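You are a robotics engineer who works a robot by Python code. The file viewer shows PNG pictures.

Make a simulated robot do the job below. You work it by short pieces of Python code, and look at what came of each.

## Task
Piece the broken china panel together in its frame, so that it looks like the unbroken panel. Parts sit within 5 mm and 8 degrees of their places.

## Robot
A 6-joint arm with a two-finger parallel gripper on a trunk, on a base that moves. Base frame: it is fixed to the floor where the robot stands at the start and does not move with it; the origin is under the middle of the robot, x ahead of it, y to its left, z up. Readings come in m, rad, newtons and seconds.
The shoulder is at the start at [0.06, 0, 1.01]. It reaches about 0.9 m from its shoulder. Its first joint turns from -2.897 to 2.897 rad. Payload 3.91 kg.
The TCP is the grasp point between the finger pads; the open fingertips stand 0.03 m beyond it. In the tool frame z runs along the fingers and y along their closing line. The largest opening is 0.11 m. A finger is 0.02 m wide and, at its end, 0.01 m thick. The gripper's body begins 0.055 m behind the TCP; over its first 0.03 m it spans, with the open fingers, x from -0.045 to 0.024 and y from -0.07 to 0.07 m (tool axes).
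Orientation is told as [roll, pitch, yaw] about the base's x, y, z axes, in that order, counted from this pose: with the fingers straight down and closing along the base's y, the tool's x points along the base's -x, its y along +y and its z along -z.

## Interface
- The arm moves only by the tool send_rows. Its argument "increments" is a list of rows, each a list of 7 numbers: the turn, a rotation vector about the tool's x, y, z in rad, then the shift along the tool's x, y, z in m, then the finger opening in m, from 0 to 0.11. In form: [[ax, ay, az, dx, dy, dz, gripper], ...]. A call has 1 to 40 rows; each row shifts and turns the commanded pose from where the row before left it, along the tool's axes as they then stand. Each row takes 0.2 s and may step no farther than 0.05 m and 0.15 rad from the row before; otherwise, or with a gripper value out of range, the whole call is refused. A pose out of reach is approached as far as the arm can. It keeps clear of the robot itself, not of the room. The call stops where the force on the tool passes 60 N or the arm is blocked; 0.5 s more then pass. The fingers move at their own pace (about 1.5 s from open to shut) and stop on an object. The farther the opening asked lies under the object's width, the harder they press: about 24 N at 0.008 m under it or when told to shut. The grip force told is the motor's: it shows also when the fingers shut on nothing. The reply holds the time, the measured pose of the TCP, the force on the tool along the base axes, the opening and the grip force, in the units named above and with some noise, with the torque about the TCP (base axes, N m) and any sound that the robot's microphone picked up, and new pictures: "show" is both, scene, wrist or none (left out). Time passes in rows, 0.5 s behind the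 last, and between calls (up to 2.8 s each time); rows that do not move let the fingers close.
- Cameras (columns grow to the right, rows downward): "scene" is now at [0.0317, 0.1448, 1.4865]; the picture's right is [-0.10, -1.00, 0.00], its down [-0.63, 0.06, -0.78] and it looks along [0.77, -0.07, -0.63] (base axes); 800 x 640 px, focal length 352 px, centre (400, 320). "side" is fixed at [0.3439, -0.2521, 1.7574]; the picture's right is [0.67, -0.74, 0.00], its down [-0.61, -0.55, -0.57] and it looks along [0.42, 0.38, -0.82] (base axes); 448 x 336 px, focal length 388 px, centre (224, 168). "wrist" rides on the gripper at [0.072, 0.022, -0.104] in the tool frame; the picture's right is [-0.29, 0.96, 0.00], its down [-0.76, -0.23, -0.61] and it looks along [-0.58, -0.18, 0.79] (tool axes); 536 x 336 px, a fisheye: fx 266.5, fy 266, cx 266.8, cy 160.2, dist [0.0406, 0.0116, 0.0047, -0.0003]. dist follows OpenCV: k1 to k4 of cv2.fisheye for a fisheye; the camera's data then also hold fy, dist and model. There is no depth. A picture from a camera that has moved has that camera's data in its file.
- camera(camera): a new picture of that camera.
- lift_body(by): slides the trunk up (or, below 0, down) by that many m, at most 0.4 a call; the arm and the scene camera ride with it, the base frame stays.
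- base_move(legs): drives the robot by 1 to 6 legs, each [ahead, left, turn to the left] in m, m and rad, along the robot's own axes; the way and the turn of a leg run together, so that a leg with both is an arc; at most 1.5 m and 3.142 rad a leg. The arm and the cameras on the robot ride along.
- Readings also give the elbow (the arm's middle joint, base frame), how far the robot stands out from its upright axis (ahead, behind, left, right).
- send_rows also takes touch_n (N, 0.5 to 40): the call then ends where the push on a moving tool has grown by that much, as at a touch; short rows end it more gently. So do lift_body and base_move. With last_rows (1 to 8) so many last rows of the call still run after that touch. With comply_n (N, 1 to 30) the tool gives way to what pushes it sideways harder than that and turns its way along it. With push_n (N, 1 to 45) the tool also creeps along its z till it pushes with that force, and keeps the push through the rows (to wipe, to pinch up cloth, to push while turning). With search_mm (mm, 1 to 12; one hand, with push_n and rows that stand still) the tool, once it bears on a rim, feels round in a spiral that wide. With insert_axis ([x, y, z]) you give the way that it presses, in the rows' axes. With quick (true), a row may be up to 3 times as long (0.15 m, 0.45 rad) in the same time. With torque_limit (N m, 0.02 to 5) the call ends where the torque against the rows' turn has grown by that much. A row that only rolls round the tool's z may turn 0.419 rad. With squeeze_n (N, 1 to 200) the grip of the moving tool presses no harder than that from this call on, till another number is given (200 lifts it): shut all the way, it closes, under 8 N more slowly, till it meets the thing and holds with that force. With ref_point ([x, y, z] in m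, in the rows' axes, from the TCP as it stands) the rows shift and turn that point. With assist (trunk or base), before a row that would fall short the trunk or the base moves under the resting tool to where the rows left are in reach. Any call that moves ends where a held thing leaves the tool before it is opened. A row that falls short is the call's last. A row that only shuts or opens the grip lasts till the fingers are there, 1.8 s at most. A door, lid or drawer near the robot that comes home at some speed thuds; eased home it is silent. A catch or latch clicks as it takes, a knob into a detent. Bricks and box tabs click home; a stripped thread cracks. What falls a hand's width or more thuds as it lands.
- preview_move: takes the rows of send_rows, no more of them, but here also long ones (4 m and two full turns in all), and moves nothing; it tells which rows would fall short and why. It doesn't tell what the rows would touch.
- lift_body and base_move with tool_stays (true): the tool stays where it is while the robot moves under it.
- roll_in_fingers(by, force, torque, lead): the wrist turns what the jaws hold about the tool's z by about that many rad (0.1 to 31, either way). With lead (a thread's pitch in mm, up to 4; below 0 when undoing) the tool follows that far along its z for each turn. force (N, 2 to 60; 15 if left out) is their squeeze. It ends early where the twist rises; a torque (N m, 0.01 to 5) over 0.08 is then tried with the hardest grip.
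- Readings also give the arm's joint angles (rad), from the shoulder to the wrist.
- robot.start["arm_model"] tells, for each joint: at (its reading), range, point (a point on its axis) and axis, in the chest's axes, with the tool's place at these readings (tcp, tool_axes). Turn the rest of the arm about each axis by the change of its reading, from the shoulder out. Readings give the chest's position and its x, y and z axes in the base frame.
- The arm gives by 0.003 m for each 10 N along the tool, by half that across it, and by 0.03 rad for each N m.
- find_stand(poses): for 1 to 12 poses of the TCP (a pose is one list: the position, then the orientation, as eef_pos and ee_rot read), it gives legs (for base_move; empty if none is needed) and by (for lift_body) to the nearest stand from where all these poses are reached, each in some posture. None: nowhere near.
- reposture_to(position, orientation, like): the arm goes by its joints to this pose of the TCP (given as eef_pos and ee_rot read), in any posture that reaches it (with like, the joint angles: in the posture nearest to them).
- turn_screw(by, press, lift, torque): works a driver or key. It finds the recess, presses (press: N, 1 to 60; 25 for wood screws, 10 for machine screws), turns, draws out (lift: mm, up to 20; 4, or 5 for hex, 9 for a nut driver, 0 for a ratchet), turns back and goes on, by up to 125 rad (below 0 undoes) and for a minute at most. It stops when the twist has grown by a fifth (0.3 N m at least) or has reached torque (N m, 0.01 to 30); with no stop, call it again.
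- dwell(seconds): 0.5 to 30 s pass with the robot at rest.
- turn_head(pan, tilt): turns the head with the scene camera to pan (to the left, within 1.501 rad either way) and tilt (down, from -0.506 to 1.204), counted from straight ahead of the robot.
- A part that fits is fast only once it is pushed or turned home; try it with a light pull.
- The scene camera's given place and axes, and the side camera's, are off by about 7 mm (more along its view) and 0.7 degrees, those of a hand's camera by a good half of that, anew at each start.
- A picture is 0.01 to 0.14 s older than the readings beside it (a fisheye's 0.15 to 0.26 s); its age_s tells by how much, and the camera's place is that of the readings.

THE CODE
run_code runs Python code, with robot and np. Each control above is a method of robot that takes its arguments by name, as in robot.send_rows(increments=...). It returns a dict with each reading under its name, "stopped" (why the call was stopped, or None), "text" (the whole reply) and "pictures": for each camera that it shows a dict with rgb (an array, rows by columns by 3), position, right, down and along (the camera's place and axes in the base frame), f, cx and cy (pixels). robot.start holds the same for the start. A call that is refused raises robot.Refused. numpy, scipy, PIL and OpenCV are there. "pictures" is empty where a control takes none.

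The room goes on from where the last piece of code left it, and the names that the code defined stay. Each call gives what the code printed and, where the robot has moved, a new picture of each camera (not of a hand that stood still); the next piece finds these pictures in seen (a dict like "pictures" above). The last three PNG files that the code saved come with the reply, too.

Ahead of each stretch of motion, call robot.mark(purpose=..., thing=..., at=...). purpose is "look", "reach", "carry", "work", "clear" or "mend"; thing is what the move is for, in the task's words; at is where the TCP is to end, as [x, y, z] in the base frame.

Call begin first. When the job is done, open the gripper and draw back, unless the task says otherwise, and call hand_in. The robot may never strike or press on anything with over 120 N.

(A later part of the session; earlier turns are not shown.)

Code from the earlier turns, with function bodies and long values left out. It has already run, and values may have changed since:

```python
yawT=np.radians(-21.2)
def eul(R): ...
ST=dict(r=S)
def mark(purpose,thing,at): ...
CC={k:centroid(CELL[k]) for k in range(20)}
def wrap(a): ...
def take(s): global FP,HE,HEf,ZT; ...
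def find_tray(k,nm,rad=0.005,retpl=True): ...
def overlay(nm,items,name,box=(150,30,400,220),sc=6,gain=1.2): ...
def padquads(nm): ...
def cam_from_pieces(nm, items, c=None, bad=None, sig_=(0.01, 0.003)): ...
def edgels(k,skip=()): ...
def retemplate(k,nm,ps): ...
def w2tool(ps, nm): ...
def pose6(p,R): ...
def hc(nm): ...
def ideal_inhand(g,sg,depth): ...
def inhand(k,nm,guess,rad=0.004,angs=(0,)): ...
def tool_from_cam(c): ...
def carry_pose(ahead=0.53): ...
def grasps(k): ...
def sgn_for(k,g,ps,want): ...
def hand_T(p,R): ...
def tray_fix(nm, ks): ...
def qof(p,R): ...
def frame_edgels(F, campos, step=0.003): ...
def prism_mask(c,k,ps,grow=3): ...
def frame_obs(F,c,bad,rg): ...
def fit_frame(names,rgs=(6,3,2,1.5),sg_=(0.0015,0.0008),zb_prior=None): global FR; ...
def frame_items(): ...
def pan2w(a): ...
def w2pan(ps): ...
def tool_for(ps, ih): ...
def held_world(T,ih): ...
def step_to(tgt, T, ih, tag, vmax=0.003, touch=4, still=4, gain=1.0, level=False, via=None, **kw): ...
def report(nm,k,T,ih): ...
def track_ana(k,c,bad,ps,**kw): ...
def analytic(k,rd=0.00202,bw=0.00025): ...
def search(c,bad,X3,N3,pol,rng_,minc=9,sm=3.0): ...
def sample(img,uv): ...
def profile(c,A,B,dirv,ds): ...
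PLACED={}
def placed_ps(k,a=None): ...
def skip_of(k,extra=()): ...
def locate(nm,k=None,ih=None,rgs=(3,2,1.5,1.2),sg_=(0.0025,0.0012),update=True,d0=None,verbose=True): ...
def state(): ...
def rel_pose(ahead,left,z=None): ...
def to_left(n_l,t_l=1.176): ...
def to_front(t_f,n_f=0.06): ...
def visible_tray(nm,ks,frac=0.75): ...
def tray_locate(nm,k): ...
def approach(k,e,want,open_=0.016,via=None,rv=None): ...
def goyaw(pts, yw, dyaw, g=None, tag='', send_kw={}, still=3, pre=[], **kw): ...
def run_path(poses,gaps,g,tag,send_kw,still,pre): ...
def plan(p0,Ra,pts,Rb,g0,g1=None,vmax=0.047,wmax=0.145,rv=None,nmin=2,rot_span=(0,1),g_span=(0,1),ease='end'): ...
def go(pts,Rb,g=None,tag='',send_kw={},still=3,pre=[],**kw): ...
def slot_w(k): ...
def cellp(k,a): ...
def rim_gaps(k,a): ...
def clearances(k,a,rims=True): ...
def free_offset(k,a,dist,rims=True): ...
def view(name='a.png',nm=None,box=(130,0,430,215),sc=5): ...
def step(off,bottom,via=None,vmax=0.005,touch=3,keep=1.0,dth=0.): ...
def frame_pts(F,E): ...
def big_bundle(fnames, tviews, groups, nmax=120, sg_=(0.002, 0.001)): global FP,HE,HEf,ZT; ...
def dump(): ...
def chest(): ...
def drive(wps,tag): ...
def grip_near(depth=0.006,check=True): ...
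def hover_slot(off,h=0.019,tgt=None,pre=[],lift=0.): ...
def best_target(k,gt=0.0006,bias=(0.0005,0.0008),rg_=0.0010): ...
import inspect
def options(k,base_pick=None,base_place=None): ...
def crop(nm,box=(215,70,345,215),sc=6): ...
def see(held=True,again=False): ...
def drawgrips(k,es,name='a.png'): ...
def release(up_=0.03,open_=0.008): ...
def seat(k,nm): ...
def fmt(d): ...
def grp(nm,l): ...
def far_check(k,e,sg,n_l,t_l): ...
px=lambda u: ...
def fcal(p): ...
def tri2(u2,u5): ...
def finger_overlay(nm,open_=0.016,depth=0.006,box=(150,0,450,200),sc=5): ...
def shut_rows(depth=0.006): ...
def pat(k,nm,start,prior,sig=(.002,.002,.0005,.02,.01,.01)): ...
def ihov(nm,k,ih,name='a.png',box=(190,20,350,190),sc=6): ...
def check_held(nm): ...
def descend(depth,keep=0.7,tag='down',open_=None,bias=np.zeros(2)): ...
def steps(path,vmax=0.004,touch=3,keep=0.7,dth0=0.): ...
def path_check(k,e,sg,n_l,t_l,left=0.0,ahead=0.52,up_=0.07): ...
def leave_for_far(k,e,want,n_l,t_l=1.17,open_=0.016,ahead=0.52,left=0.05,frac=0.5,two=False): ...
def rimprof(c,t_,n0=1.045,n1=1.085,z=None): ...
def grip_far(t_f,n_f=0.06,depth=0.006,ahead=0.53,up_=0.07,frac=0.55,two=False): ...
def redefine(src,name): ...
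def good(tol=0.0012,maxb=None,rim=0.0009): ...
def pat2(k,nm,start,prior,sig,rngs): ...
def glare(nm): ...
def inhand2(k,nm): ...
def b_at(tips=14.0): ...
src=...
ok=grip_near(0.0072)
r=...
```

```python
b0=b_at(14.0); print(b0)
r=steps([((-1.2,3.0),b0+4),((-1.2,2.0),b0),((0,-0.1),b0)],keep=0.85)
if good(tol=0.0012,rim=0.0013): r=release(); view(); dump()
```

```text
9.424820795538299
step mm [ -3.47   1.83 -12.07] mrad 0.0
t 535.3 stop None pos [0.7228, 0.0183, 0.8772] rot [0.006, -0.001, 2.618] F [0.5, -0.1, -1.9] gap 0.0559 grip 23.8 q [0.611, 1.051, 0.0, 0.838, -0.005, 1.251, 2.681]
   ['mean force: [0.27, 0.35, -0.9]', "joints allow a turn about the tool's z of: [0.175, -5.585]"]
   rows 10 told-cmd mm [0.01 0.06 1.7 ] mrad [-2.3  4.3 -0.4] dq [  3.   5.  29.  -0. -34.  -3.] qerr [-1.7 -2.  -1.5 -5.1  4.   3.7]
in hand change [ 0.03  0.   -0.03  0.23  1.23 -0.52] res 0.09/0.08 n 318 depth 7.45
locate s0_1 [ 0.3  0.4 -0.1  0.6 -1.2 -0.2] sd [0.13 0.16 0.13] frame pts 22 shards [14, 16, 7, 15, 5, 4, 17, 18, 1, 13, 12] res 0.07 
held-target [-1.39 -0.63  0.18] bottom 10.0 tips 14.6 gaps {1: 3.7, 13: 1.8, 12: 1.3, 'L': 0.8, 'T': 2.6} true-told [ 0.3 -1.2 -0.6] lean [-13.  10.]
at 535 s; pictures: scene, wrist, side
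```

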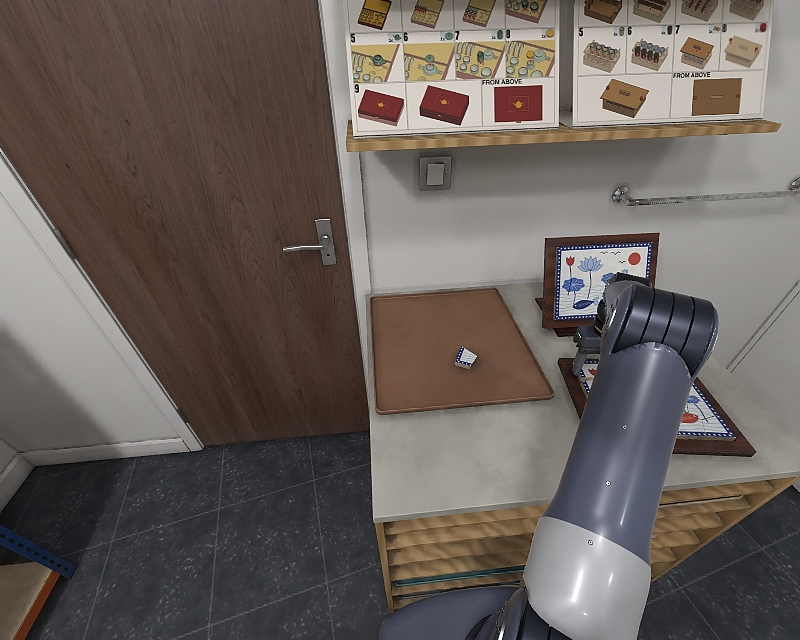

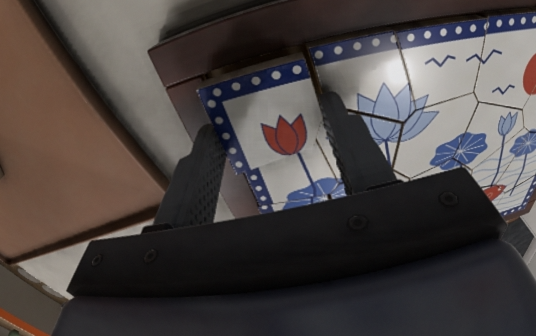

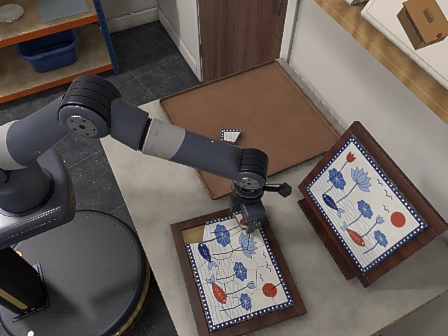

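```python
r=steps([((0,-0.2),9.6)],keep=1.0,vmax=0.002)
if good(tol=0.0013,rim=0.0013): r=release(); view(); dump()
```

```text
step mm [-0.32 -1.42 -0.41] mrad -0.2
t 536.7 stop None pos [0.7222, 0.016, 0.8768] rot [0.006, -0.001, 2.618] F [-1.0, 0.3, -0.8] gap 0.0559 grip 23.6 q [0.613, 1.056, 0.0, 0.829, -0.005, 1.257, 2.679]
   ['mean force: [0.0, -0.02, -0.98]', "joints allow a turn about the tool's z of: [0.175, -5.585]"]
   rows 6 told-cmd mm [-0.15 -1.12  2.35] mrad [-2.7  5.5 -1. ] dq [ 2.  3. -6.  0.  2. -2.] qerr [-0.8 -0.  -7.6 -6.4  8.4  3.8]
in hand change [ 0.03  0.01 -0.03  0.24  1.17 -0.54] res 0.09/0.08 n 317 depth 7.45
locate s0_2 [ 0.3 -0.4 -1.4 -0.1 -1.5  0.3] sd [0.13 0.17 0.13] frame pts 16 shards [14, 16, 7, 15, 5, 4, 18, 1, 13, 12] res 0.07 
held-target [0.29 0.42 0.02] bottom 9.6 tips 14.2 gaps {1: 1.9, 13: 0.7, 12: 2.1, 'L': 2.5, 'T': 1.6} true-told [ 0.9 -0.6 -1.2] lean [-13.  11.]
t 538.7 stop None pos [0.7225, 0.015, 0.9061] rot [0.006, -0.004, 2.61] F [0.9, -0.4, 0.6] gap 0.0648 grip 0.0 q [0.613, 1.023, 0.0, 0.799, -0.005, 1.319, 2.686]
   ['mean force: [-0.01, -0.24, 0.36]', "joints allow a turn about the tool's z of: [0.175, -5.585]"]
   rows 8 told-cmd mm [ 0.43 -2.08  0.24] mrad [-1.9  4.6 -9.9] dq [ -0. -36. -25.   0.  61.  -0.] qerr [ -0.3   6.5 -13.2  -5.    7.8  11.5]
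locate r0 [-0.7  0.7 -0.9 -0.   0.1 -0.7] sd [0.14 0.19 0.13] frame pts 45 shards [3, 9, 14, 16, 7, 15, 5, 4, 19, 18, 1, 13, 6, 2, 12, 0] res 0.07  0 moved [0.2, -0.5, -17.8] (sd 0.10 n 220)
seat: height -0.10 tilt [-5.  3.] sd [0.2 4.9 5.8] res 0.10 n 337
seat: height -0.10 tilt [-5.  3.] sd [0.2 4.9 5.8] res 0.10 n 337
gaps {1: 1.5, 13: 0.2, 12: 1.3, 'L': 2.1, 'T': 1.6}
laid: {3: [1.7, 1.0, 0.4], 9: [-0.3, 1.2, -4.2], 14: [-0.1, 1.3, -6.3], 16: [0.4, 0.5, 2.1], 7: [0.7, 1.8, -9.5], 15: [0.9, -0.4, -3.8], 5: [0.7, 1.0, -7.1], 4: [1.0, 0.4, 0.9], 19: [1.2, 0.9, 5.2], 17: [1.0, 1.6, -0.2], 8: [1.8, 1.1, 3.9], 18: [0.1, 1.4, -5.5], 1: [1.4, 0.6, -3.3], 13: [0.2, 0.7, 0.1], 6: [0.7, 0.5, 2.4], 10: [2.0, 1.1, 12.3], 2: [-0.7, 0.3, 4.1], 12: [1.0, -0.6, 1.5], 0: [0.7, -0.2, -17.8]}
at 539 s; pictures: scene, wrist, side, a.png
```

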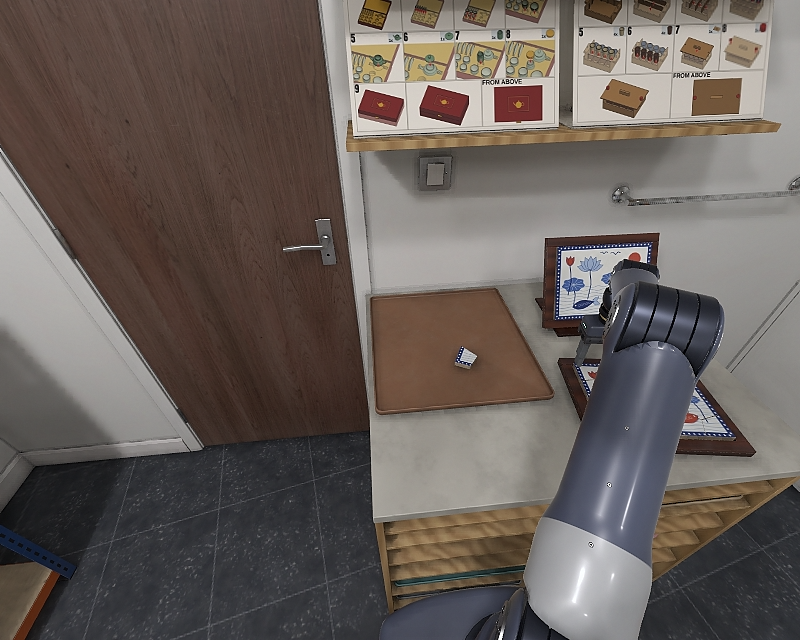

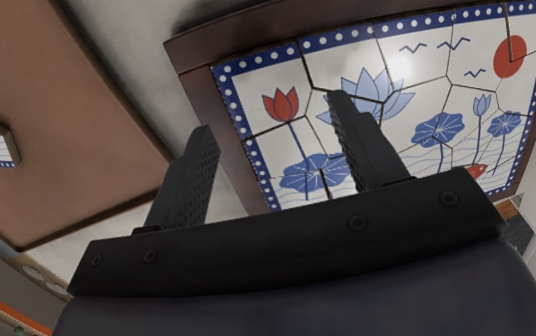

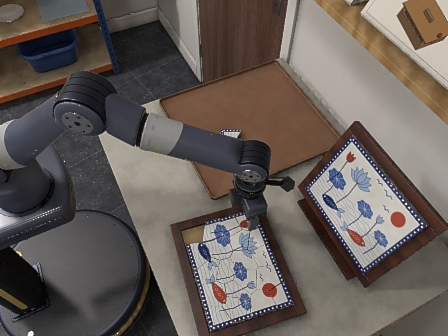

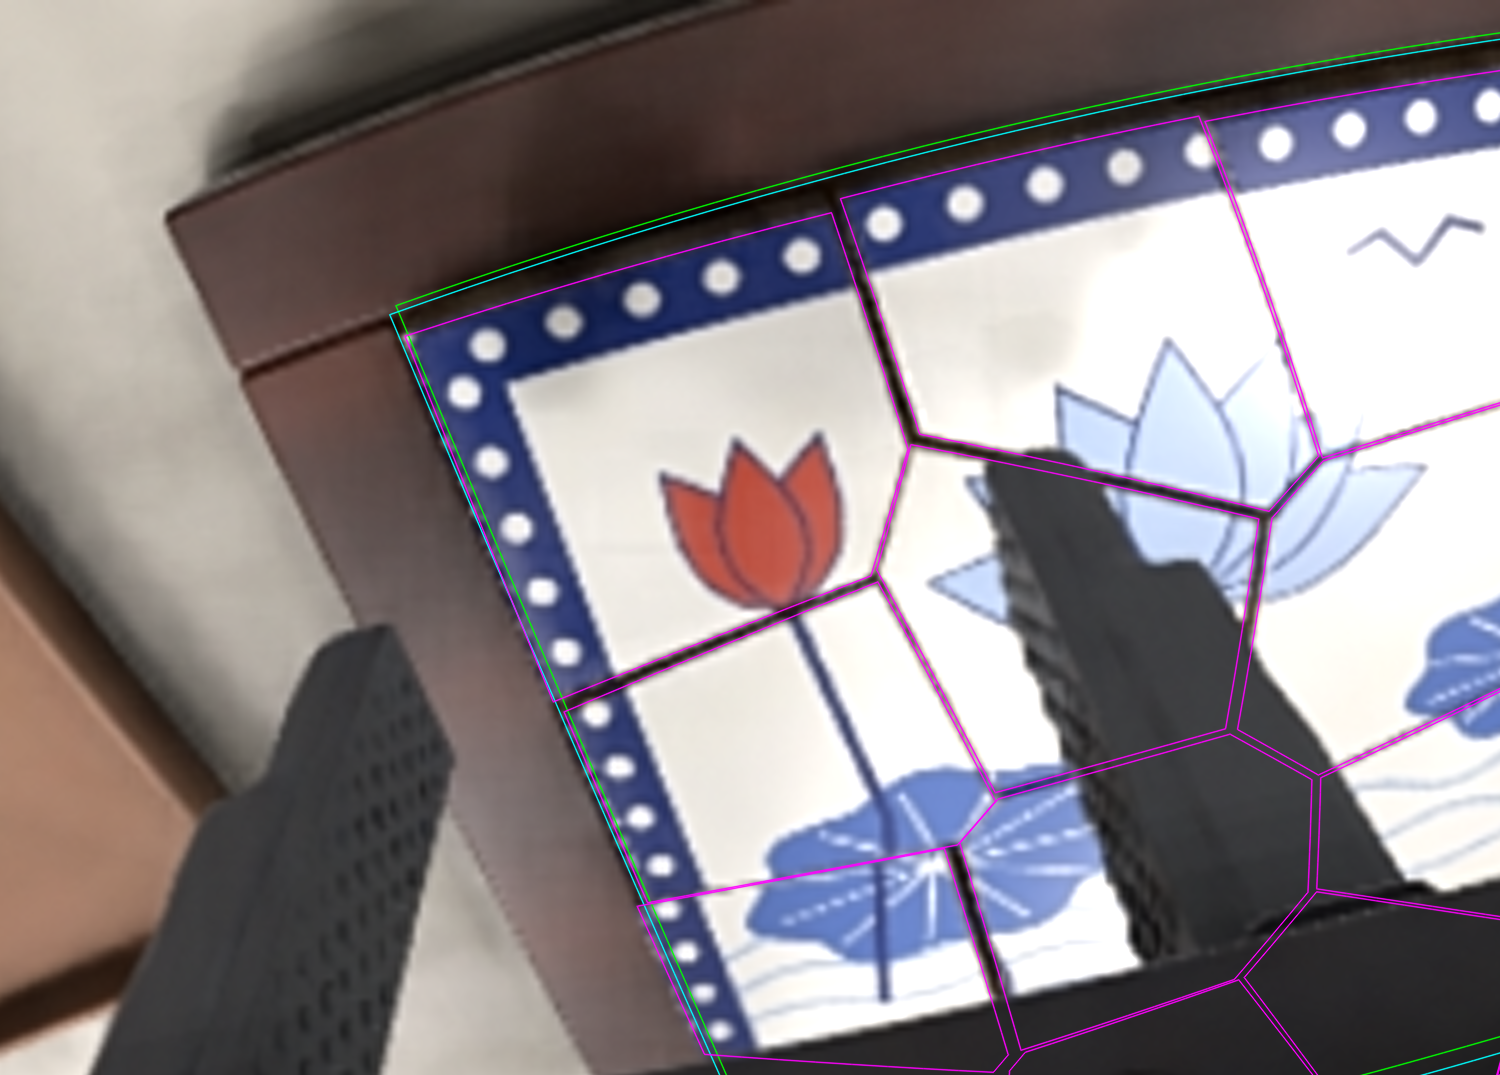

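```python
r=approach(11,2,yawT+np.radians(-142))
if not r['stopped']:
    r=descend(0.0064,keep=0.7)
```

```text
q [ 0.1   1.02  0.    0.89 -0.    1.23  2.37] ik 0.0000 shelf 0.248 finger room (99, -1) reach 0.605
t 542.0 stop None pos [0.9194, 0.2503, 0.8787] rot [0.005, -0.008, -2.854] F [0.1, -0.3, -0.8] gap 0.0739 grip 0.0 q [0.103, 1.026, 0.0, 0.88, -0.009, 1.236, 2.381]
   ['mean force: [-0.14, 0.04, 0.32]', "joints allow a turn about the tool's z of: [0.524, -5.236]"]
   rows 15 told-cmd mm [ 0.63 -0.5  -1.17] mrad [-7.   4.6 -8. ] dq [-508.    4.   78.    0.  -81. -307.] qerr [-2.6  4.3 -4.7 -8.8  1.3 13.5]
tray h11 [11] cc 0.60 [-1.8  3.5  2.7 -1.  -1.6 -1.5] res 0.06
shard vs map [ 0.05 -0.01  0.07  0.34  1.52 -1.23] res 0.10
step [ -2.38  -0.23 -17.88] 5.9
t 544.0 stop None pos [0.9187, 0.2478, 0.861] rot [0.007, -0.008, -2.844] F [0.8, 0.5, -0.2] gap 0.0739 grip 0.0 q [0.106, 1.049, 0.0, 0.894, -0.009, 1.199, 2.368]
   ['mean force: [-0.11, -0.07, 0.18]', "joints allow a turn about the tool's z of: [0.524, -5.236]"]
   rows 9 told-cmd mm [ 2.4  -2.55 -2.21] mrad [-5.2  5.6 -5.1] dq [  2.  19.  22.  -0. -41.  -8.] qerr [ -0.5  13.8 -20.2  -7.7   9.    8.5]
tray g11 [11] cc 0.95 [ 0.4  8.3  4.1 -2.4  0.2 -1.9] res 0.05
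in hand 11 cc 0.98 rms 0.09 n 561 depth 6.45 vs guess [ 0.38 -1.87  0.05 -1.54] tilt [-12.4  10.3] sd [0.09 0.03 0.14 1.34 2.98 2.48]
at 544 s; pictures: scene, wrist, side
```

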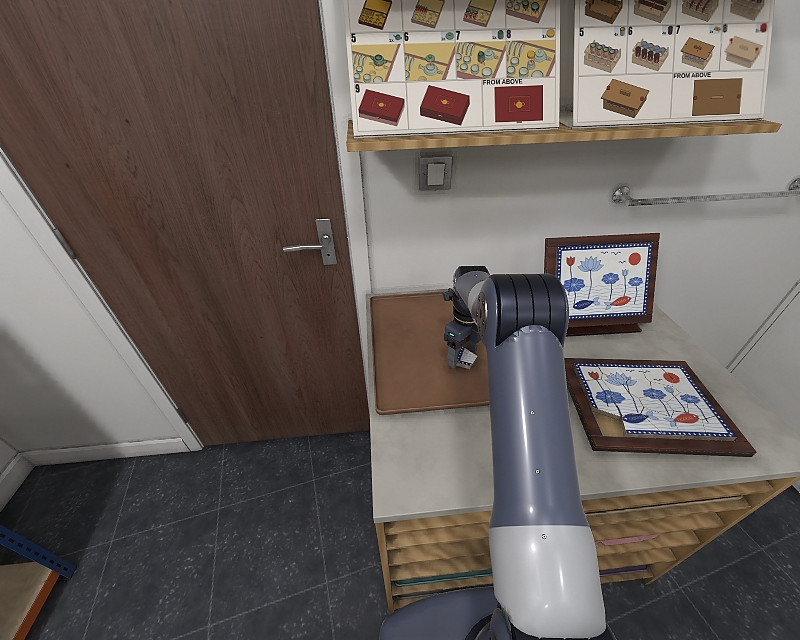

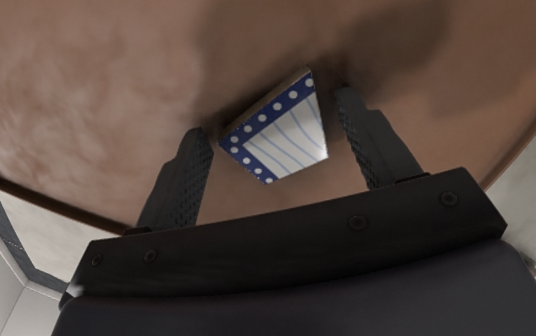

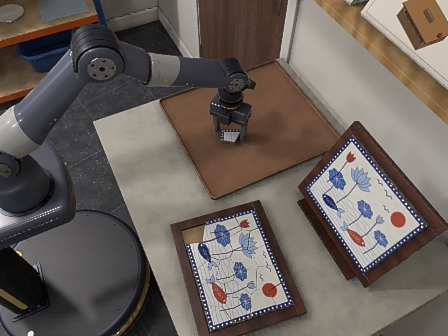

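```python
ok=grip_near(0.0064)
print(ok)
if ok:
    tg=np.r_[CC[11],0]+np.array([0.8,-0.1,0])/1000
    hover_slot(np.array([-0.0025,-0.0025]),h=0.020,tgt=tg,lift=1,q7=1.4); view()
```

```text
t 546.1 stop None pos [0.9182, 0.25, 0.8815] rot [0.006, -0.008, -2.844] F [-0.1, 0.2, -0.9] gap 0.0574 grip 23.8 q [0.105, 1.018, 0.0, 0.89, -0.009, 1.237, 2.37]
   ["joints allow a turn about the tool's z of: [0.524, -5.236]"]
   rows 6 told-cmd mm [ 1.8   0.61 -0.11] mrad [-7.3  5.6 -4.8] dq [ -0. -27. -12.   0.  39.  -0.] qerr [-5.4  4.9 -9.1 -9.6  6.  13.3]
in hand 11 cc 0.93 rms 0.08 n 486 depth 6.74 vs guess [-0.04 -0.24  0.29 -4.48] tilt [-5.5 19.1] sd [0.14 0.05 0.23 1.49 3.13 3.12]
  by pattern: depth 6.38 minus outline fit [ 0.22 -0.09 -0.35 -3.04 -3.97 -4.72] res 0.08 0.08
True
target [ 0.8 -0.1  0. ] {6: 7.4, 10: 1.9, 2: 0.8, 'L': 2.8, 'B': 1.8} hover {6: 10.7, 10: 3.9, 2: 4.1, 'L': 0.3, 'B': -0.7}
t 550.0 stop None pos [0.6092, 0.1035, 0.8893] rot [0.0, -0.005, -2.508] F [-0.3, 0.1, -1.3] gap 0.0574 grip 23.6 q [0.709, 0.714, 0.0, 1.438, -0.007, 0.986, 1.429]
   ['mean force: [0.25, -0.12, -0.7]', "joints allow a turn about the tool's z of: [1.571, -4.363]"]
   rows 19 told-cmd mm [ 2.16 -0.19  1.09] mrad [-4.8  3.7 -4.6] dq [ 603. -301.  548.   -0. -247. -941.] qerr [-6.1 -0.4 -3.4 -6.6  1.3 14.4]
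  !! in-hand pose changed: loose fit
in hand change [-0.04  0.02  0.05  0.32 -0.29 -0.38] res 0.09/0.12 n 307 depth 6.61
locate s11_0 [ 0.2 -0.7 -0.  -0.6  0.4  0.9] sd [0.15 0.17 0.15] frame pts 26 shards [3, 9, 16, 15, 4, 19, 1, 13, 6, 10, 2, 12, 0] res 0.06 
held-target [-3.13 -1.64 -4.66] bottom 20.7 tips 26.0 gaps {6: 10.3, 10: 4.5, 2: 3.5, 'L': -0.5, 'B': 0.1} true-told [-1.   0.4 -0.5] lean [12. -5.]
at 550 s; pictures: scene, wrist, side, a.png
```

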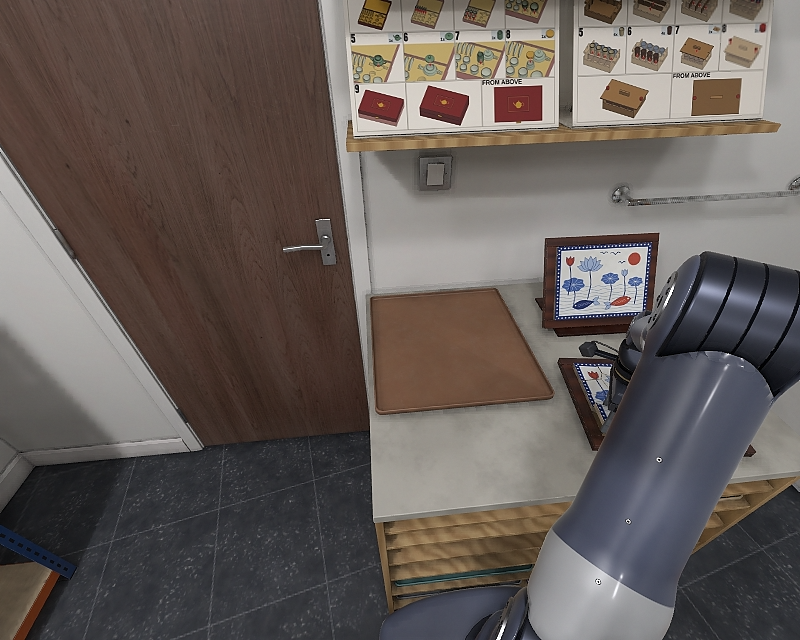

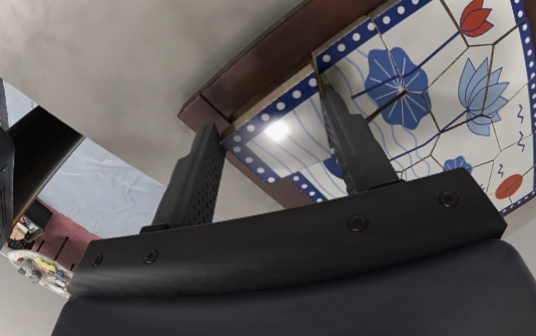

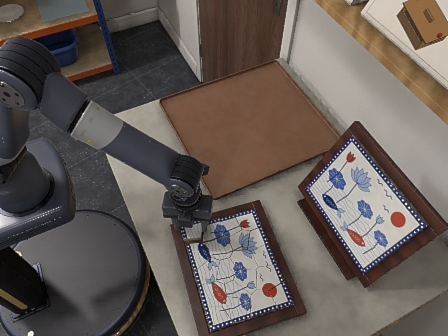

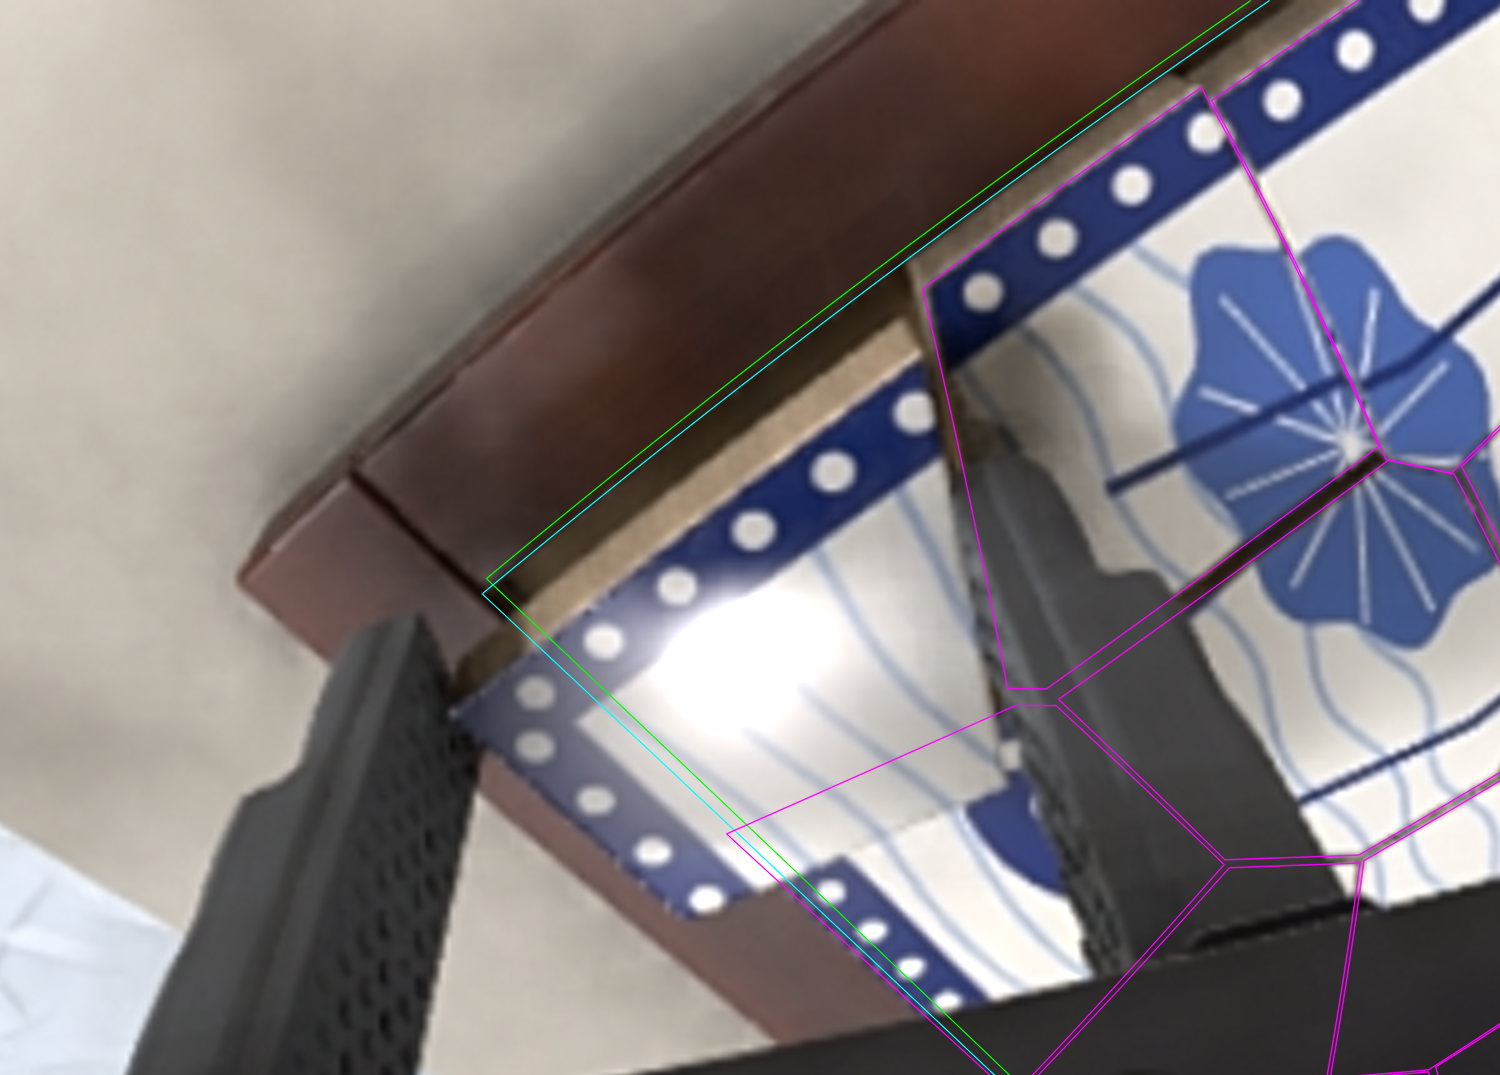

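```python
b0=b_at(14.0); print(b0)
steps([((-1.8,-2.2),b0+4),((-1.4,-1.6),b0),((0,0),b0)],keep=0.8)
view()
```

```text
8.657782249639311
step mm [  0.25  -3.55 -11.78] mrad 3.7
t 552.0 stop None pos [0.6076, 0.0985, 0.8761] rot [0.0, -0.005, -2.508] F [-0.2, -0.1, -1.6] gap 0.0574 grip 24.0 q [0.714, 0.742, 0.0, 1.435, -0.007, 0.963, 1.426]
   ['mean force: [0.17, 0.22, -0.76]', "joints allow a turn about the tool's z of: [1.571, -4.363]"]
   rows 9 told-cmd mm [0.81 0.31 0.37] mrad [-2.9  4.4 -9.1] dq [  3.  27.  -5.  -0. -22.  -7.] qerr [-4.  -0.6 -0.3 -6.4  0.4 16.8]
  !! in-hand pose changed: loose fit
in hand change [-0.02  0.01  0.    0.21 -0.42 -0.89] res 0.09/0.12 n 319 depth 6.56
locate s11_1 [ 0.9  1.5  0.8 -0.2  0.7  0.4] sd [0.14 0.16 0.14] frame pts 17 shards [3, 9, 16, 15, 4, 1, 13, 6, 10, 2, 12, 0] res 0.05 
held-target [ 0.38 -0.49 -4.86] bottom 8.7 tips 14.1 gaps {6: 7.8, 10: 1.2, 2: 1.0, 'L': 3.0, 'B': 1.2} true-told [-0.7 -0.2  0.1] lean [12. -5.]
at 552 s; pictures: scene, wrist, side, a.png
```

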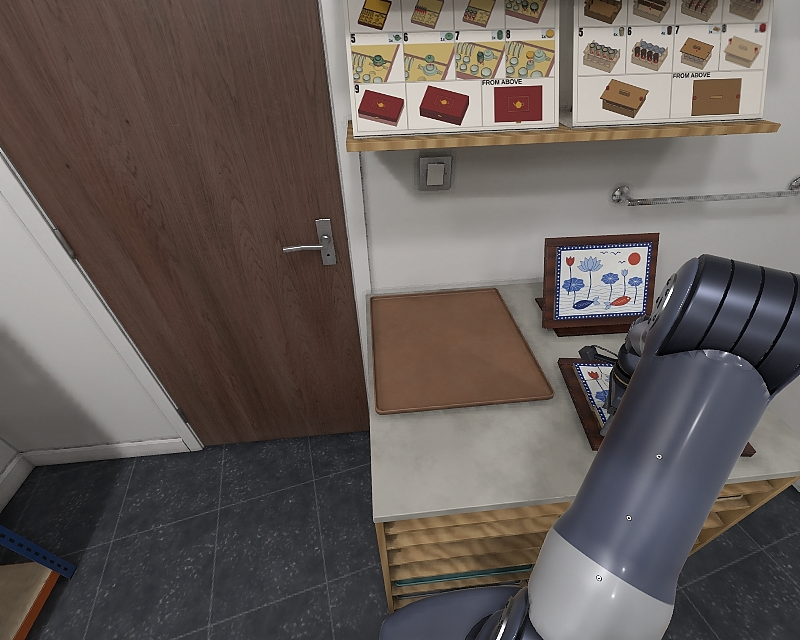

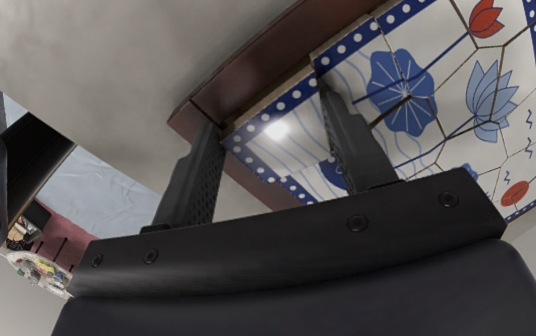

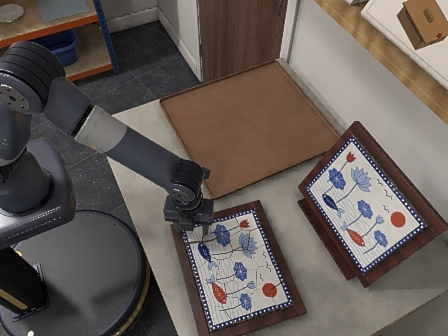

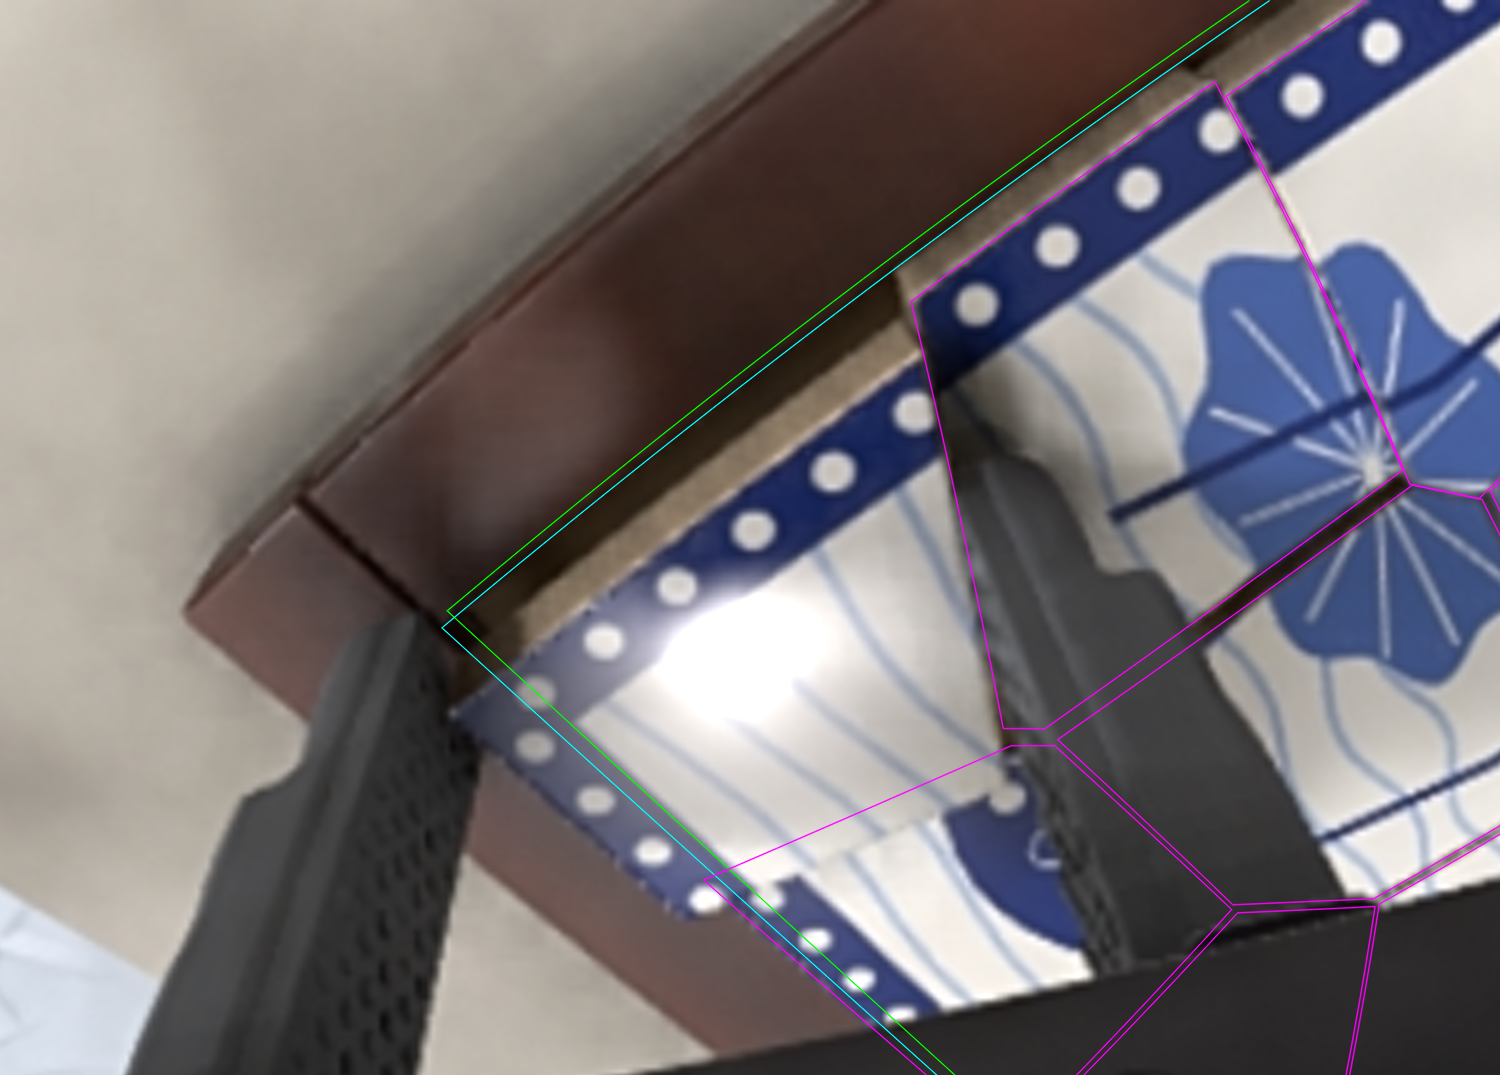

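```python
see(again=True)
print(good(tol=0.0012,rim=0.0013), good(tol=0.0012,rim=0.0010))
import inspect
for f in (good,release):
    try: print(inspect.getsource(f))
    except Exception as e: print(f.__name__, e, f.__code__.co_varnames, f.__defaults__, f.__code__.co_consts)
```

```text
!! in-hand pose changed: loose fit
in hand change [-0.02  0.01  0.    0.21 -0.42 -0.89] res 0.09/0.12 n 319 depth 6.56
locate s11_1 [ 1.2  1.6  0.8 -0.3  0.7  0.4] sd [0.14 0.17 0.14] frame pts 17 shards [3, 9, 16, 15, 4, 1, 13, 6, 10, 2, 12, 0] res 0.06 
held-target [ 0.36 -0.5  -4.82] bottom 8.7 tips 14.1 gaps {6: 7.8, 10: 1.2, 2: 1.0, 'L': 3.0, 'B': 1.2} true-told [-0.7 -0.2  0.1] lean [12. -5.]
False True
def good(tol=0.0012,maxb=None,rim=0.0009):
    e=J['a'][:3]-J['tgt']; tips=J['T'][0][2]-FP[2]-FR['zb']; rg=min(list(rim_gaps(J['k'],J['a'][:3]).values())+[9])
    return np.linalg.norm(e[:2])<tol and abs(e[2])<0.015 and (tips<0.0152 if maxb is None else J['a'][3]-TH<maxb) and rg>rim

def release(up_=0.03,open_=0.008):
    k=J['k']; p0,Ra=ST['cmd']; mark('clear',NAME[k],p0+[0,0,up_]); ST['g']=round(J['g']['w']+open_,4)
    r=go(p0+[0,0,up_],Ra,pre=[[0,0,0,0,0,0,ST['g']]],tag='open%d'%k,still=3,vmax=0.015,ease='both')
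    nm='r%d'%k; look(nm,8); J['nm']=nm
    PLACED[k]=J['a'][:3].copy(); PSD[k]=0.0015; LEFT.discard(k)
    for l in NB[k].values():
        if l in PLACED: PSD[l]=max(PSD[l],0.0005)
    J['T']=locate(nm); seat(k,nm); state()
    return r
at 552 s; pictures: none, as the robot has not moved
```

```python
release(); view(); dump()
```

```text
t 554.0 stop None pos [0.6071, 0.0982, 0.9059] rot [0.0, -0.005, -2.508] F [-0.6, -0.4, -0.3] gap 0.0661 grip 0.1 q [0.714, 0.693, 0.0, 1.414, -0.007, 1.035, 1.424]
   ['mean force: [-0.1, 0.09, 0.32]', "joints allow a turn about the tool's z of: [1.571, -4.363]"]
   rows 8 told-cmd mm [ 0.13 -0.41 -0.38] mrad [-4.2  3.2 -9.3] dq [ -0. -50. -21.   0.  72.  -0.] qerr [-1.9  0.6  0.4 -5.6 -3.1 14. ]
locate r11 [-0.9 -0.6 -0.5 -0.1  0.4 -0.2] sd [0.15 0.19 0.14] frame pts 40 shards [3, 9, 16, 15, 5, 4, 19, 8, 1, 13, 6, 10, 2, 12, 0, 11] res 0.06  11 moved [-0.3, 0.7, -2.1] (sd 0.11 n 220)
seat: height -0.04 tilt [ 1. -3.] sd [ 0.6 10.6  8. ] res 0.08 n 358
seat: height -0.04 tilt [ 1. -3.] sd [ 0.6 10.6  8. ] res 0.08 n 358
gaps {6: 7.3, 10: 1.5, 2: 0.5, 'L': 2.7, 'B': 1.9}
laid: {3: [1.7, 1.1, 1.1], 9: [-0.2, 1.3, -3.1], 14: [-0.1, 1.3, -6.3], 16: [0.4, 0.5, 1.3], 7: [0.7, 1.8, -9.5], 15: [0.8, -0.3, -4.8], 5: [0.7, 1.0, -6.9], 4: [1.0, 0.4, -1.3], 19: [1.2, 0.9, 5.3], 17: [1.0, 1.6, -0.2], 8: [1.8, 1.1, 3.9], 18: [0.1, 1.4, -5.5], 1: [1.4, 0.7, -3.2], 13: [0.2, 0.7, -3.2], 6: [0.7, 0.5, 2.6], 10: [1.8, 1.1, 9.3], 2: [-0.6, 0.4, 3.7], 12: [1.1, -0.6, 1.2], 0: [0.7, -0.1, -15.9], 11: [0.9, 0.1, -6.9]}
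at 554 s; pictures: scene, wrist, side, a.png
```

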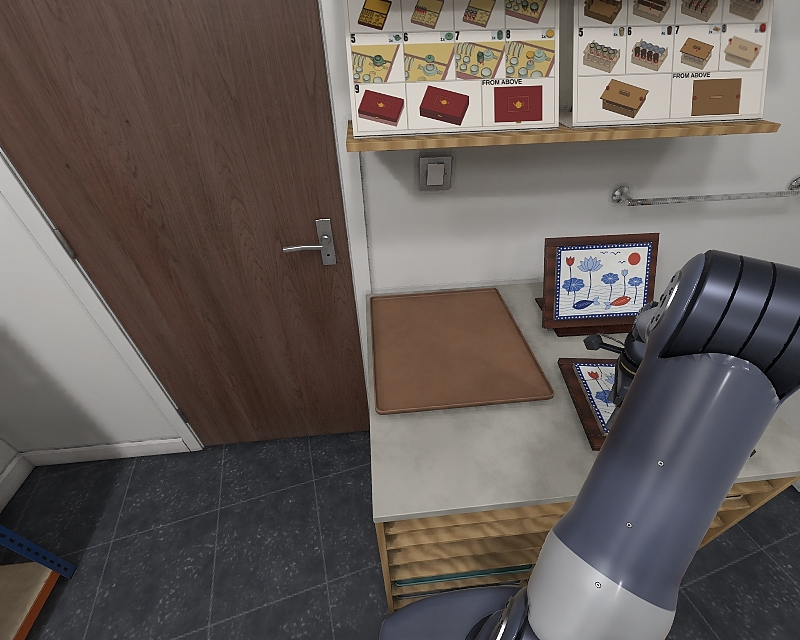

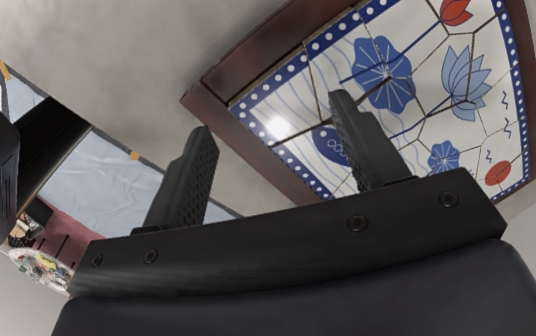

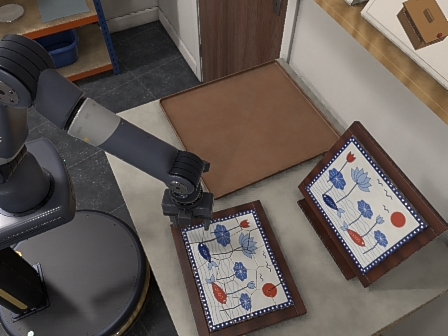

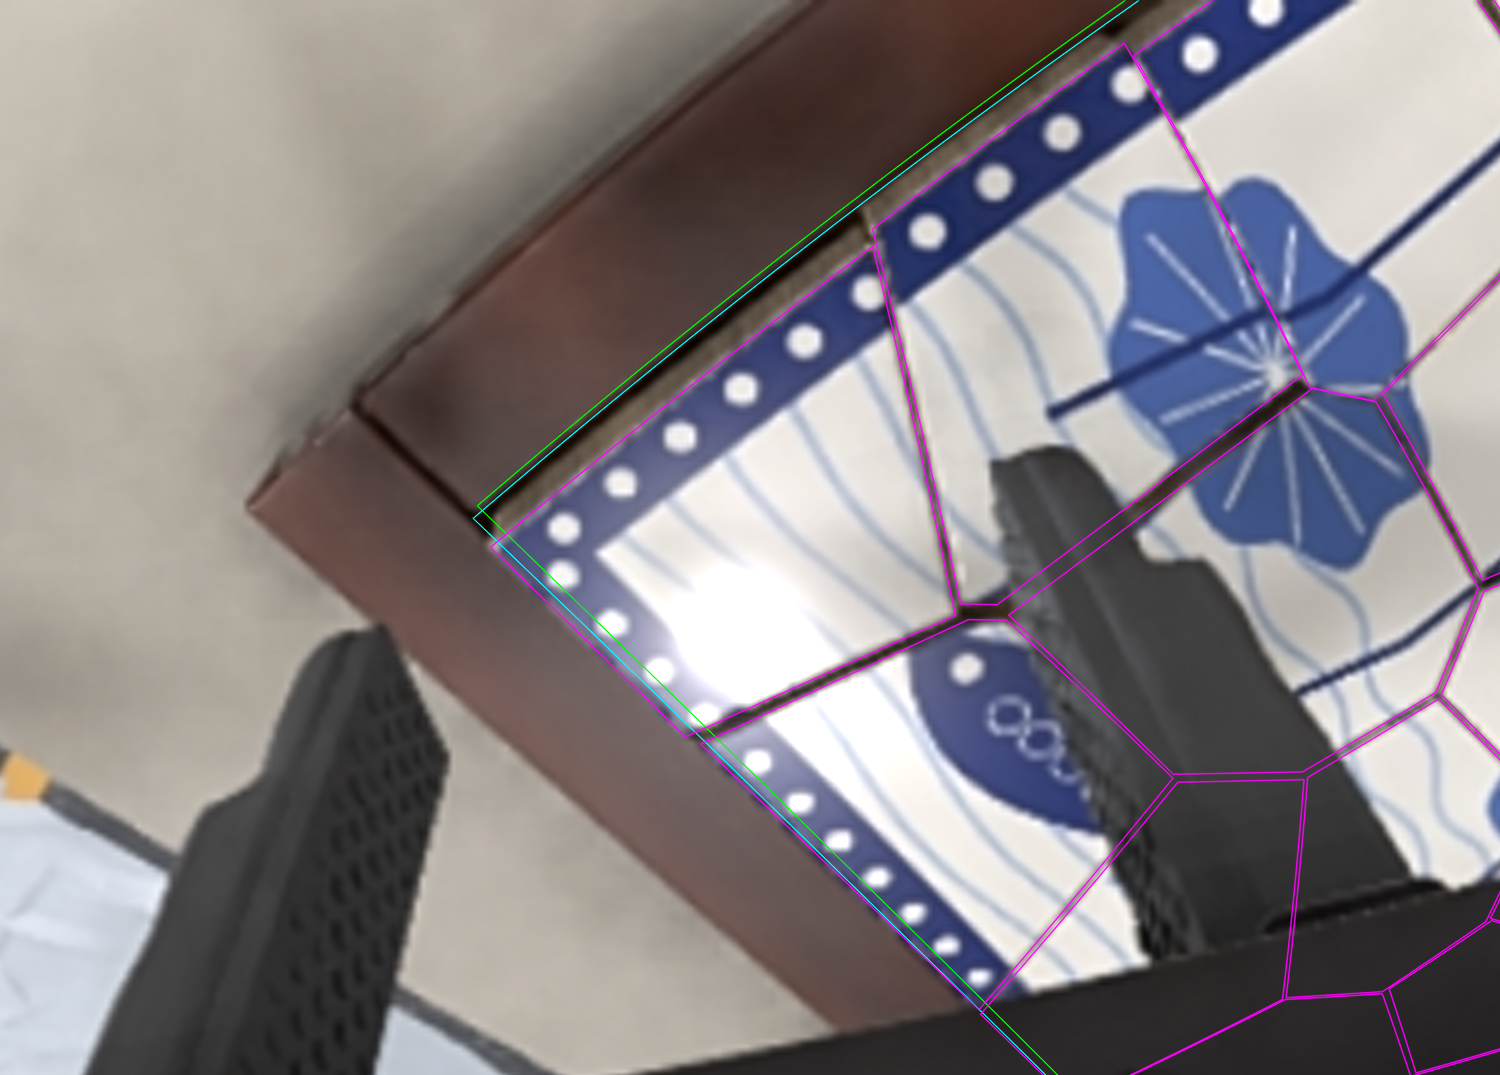

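```python
p0,Ra=ST['cmd']; print(p0, eul(Ra) if callable(eul) else None)
print(rel_pose(0.5,0.05,0.98), rel_pose(0,0,0), rel_pose(0.45,0.15,1.0))
```

```text
[0.60848138 0.09966738 0.90631369] [-4.44089210e-16  2.22044605e-16 -2.49941937e+00]
[0.81124073 0.41280401 0.98      ] [0.3275 0.5488 0.    ] [0.80120102 0.52415573 1.        ]
at 554 s; pictures: none, as the robot has not moved
```

```python
p0,Ra=ST['cmd']
pe=rel_pose(0.43,0.06,1.03)
mark('clear','china panel',pe)
r=go([pe],Ra,g=0.10,tag='away')
print(r['text'])
```

```text
t 557.3 stop None pos [0.7507, 0.4465, 1.0278] rot [0.001, -0.006, -2.509] F [0.0, -0.4, 0.1] gap 0.1001 grip 0.1 q [-0.159, 0.267, 0.0, 1.627, -0.005, 1.251, 2.295]
   ['mean force: [-0.08, -0.06, 0.15]', "joints allow a turn about the tool's z of: [0.698, -5.236]"]
   rows 16 told-cmd mm [ 2.35 -0.59 -1.92] mrad [ -6.3   3.1 -11.2] dq [-875. -432.  215.    0.  217.  875.] qerr [-3.5  9.4 -5.1 -7.1 -2.4 16.9]
time: 557.3
eef_pos: [0.7507, 0.4465, 1.0278]
ee_rot: [0.001, -0.006, -2.509]
ft_force: [0.0, -0.4, 0.1]
mean force: [-0.08, -0.06, 0.15]
ft_torque: [-0.03, -0.02, 0.03]
finger_gap: 0.1001
grip_force: 0.1
joint angles: [-0.159, 0.267, 0.0, 1.627, -0.005, 1.251, 2.295]
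elbow: [0.4469, 0.5112, 1.3692]
joints allow a turn about the tool's z of: [0.698, -5.236]
trunk travel left (down, up): [-0.45, 0.14]
robot x, y, heading: [0.3264, 0.5501, -0.375]
stands out: [0.514, 0.296, 0.296, 0.296]
chest position: [0.3287, 0.5486, 1.0107]
chest axes: [[0.931, -0.3651, -0.0004], [0.3651, 0.931, -0.0006], [0.0006, 0.0004, 1.0]]
head pan, tilt: [-0.096, 0.684]
at 557 s; pictures: scene, wrist, side
```

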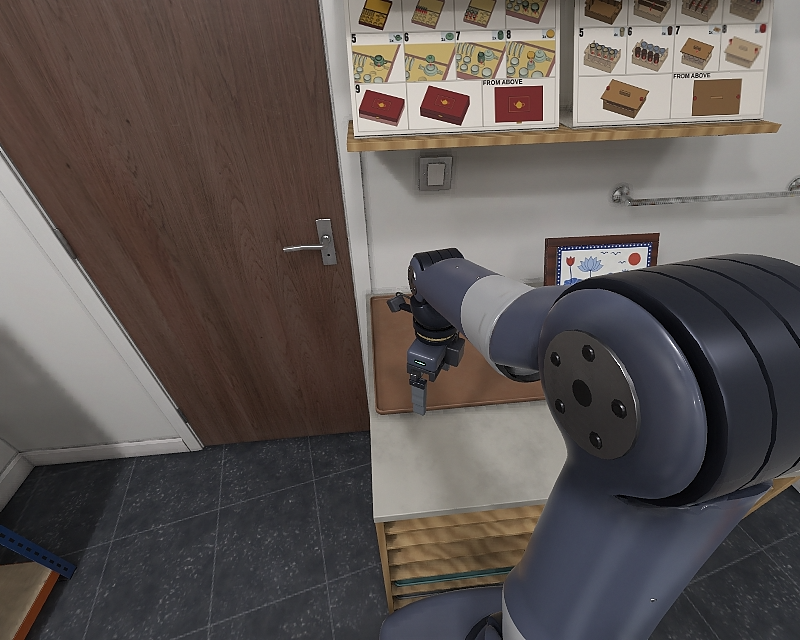

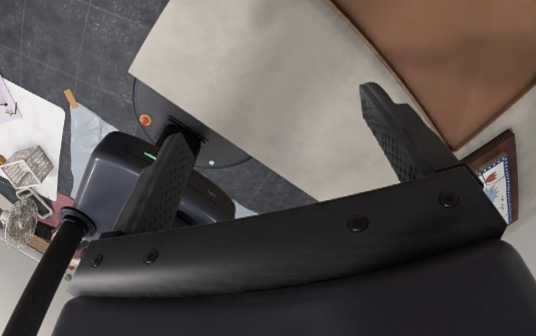

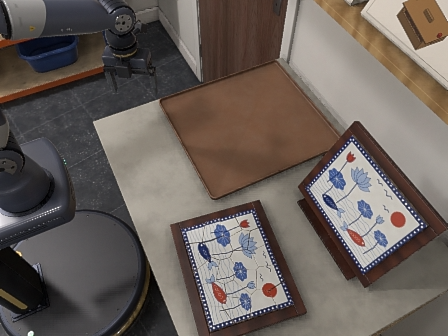

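```python
import cv2
from PIL import Image
ims=[robot.camera(camera='side')['pictures']['side']['rgb'].astype(np.float32) for _ in range(10)]
im=np.mean(ims,0)
def rect(q,W=700,H=490,m=40):
    Hm=cv2.getPerspectiveTransform(np.float32([[m,m],[W+m,m],[W+m,H+m],[m,H+m]]),np.float32(q))
    return cv2.warpPerspective(im,Hm,(W+2*m,H+2*m),flags=cv2.INTER_LANCZOS4|cv2.WARP_INVERSE_MAP)
A=rect([[253.5,209],[292.5,304],[210.5,332.5],[181.5,229]])
B=rect([[352,136.5],[426,226],[364,273.5],[305.5,189]])
out=np.clip(np.hstack([A,B]),0,255).astype(np.uint8)
Image.fromarray(out).save('cmp.png')
state()
d={k:(float(np.linalg.norm(PLACED[k][:2]-CC[k])*1000),float(np.degrees(PLACED[k][2]))) for k in PLACED}
print(len(d),'max mm',max(v[0] for v in d.values()),'max deg',max(abs(v[1]) for v in d.values()))
```

```text
laid: {3: [1.7, 1.1, 1.1], 9: [-0.2, 1.3, -3.1], 14: [-0.1, 1.3, -6.3], 16: [0.4, 0.5, 1.3], 7: [0.7, 1.8, -9.5], 15: [0.8, -0.3, -4.8], 5: [0.7, 1.0, -6.9], 4: [1.0, 0.4, -1.3], 19: [1.2, 0.9, 5.3], 17: [1.0, 1.6, -0.2], 8: [1.8, 1.1, 3.9], 18: [0.1, 1.4, -5.5], 1: [1.4, 0.7, -3.2], 13: [0.2, 0.7, -3.2], 6: [0.7, 0.5, 2.6], 10: [1.8, 1.1, 9.3], 2: [-0.6, 0.4, 3.7], 12: [1.1, -0.6, 1.2], 0: [0.7, -0.1, -15.9], 11: [0.9, 0.1, -6.9]}
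20 max mm 2.128326620912133 max deg 0.9105731994195788
at 557 s; pictures: cmp.png
```

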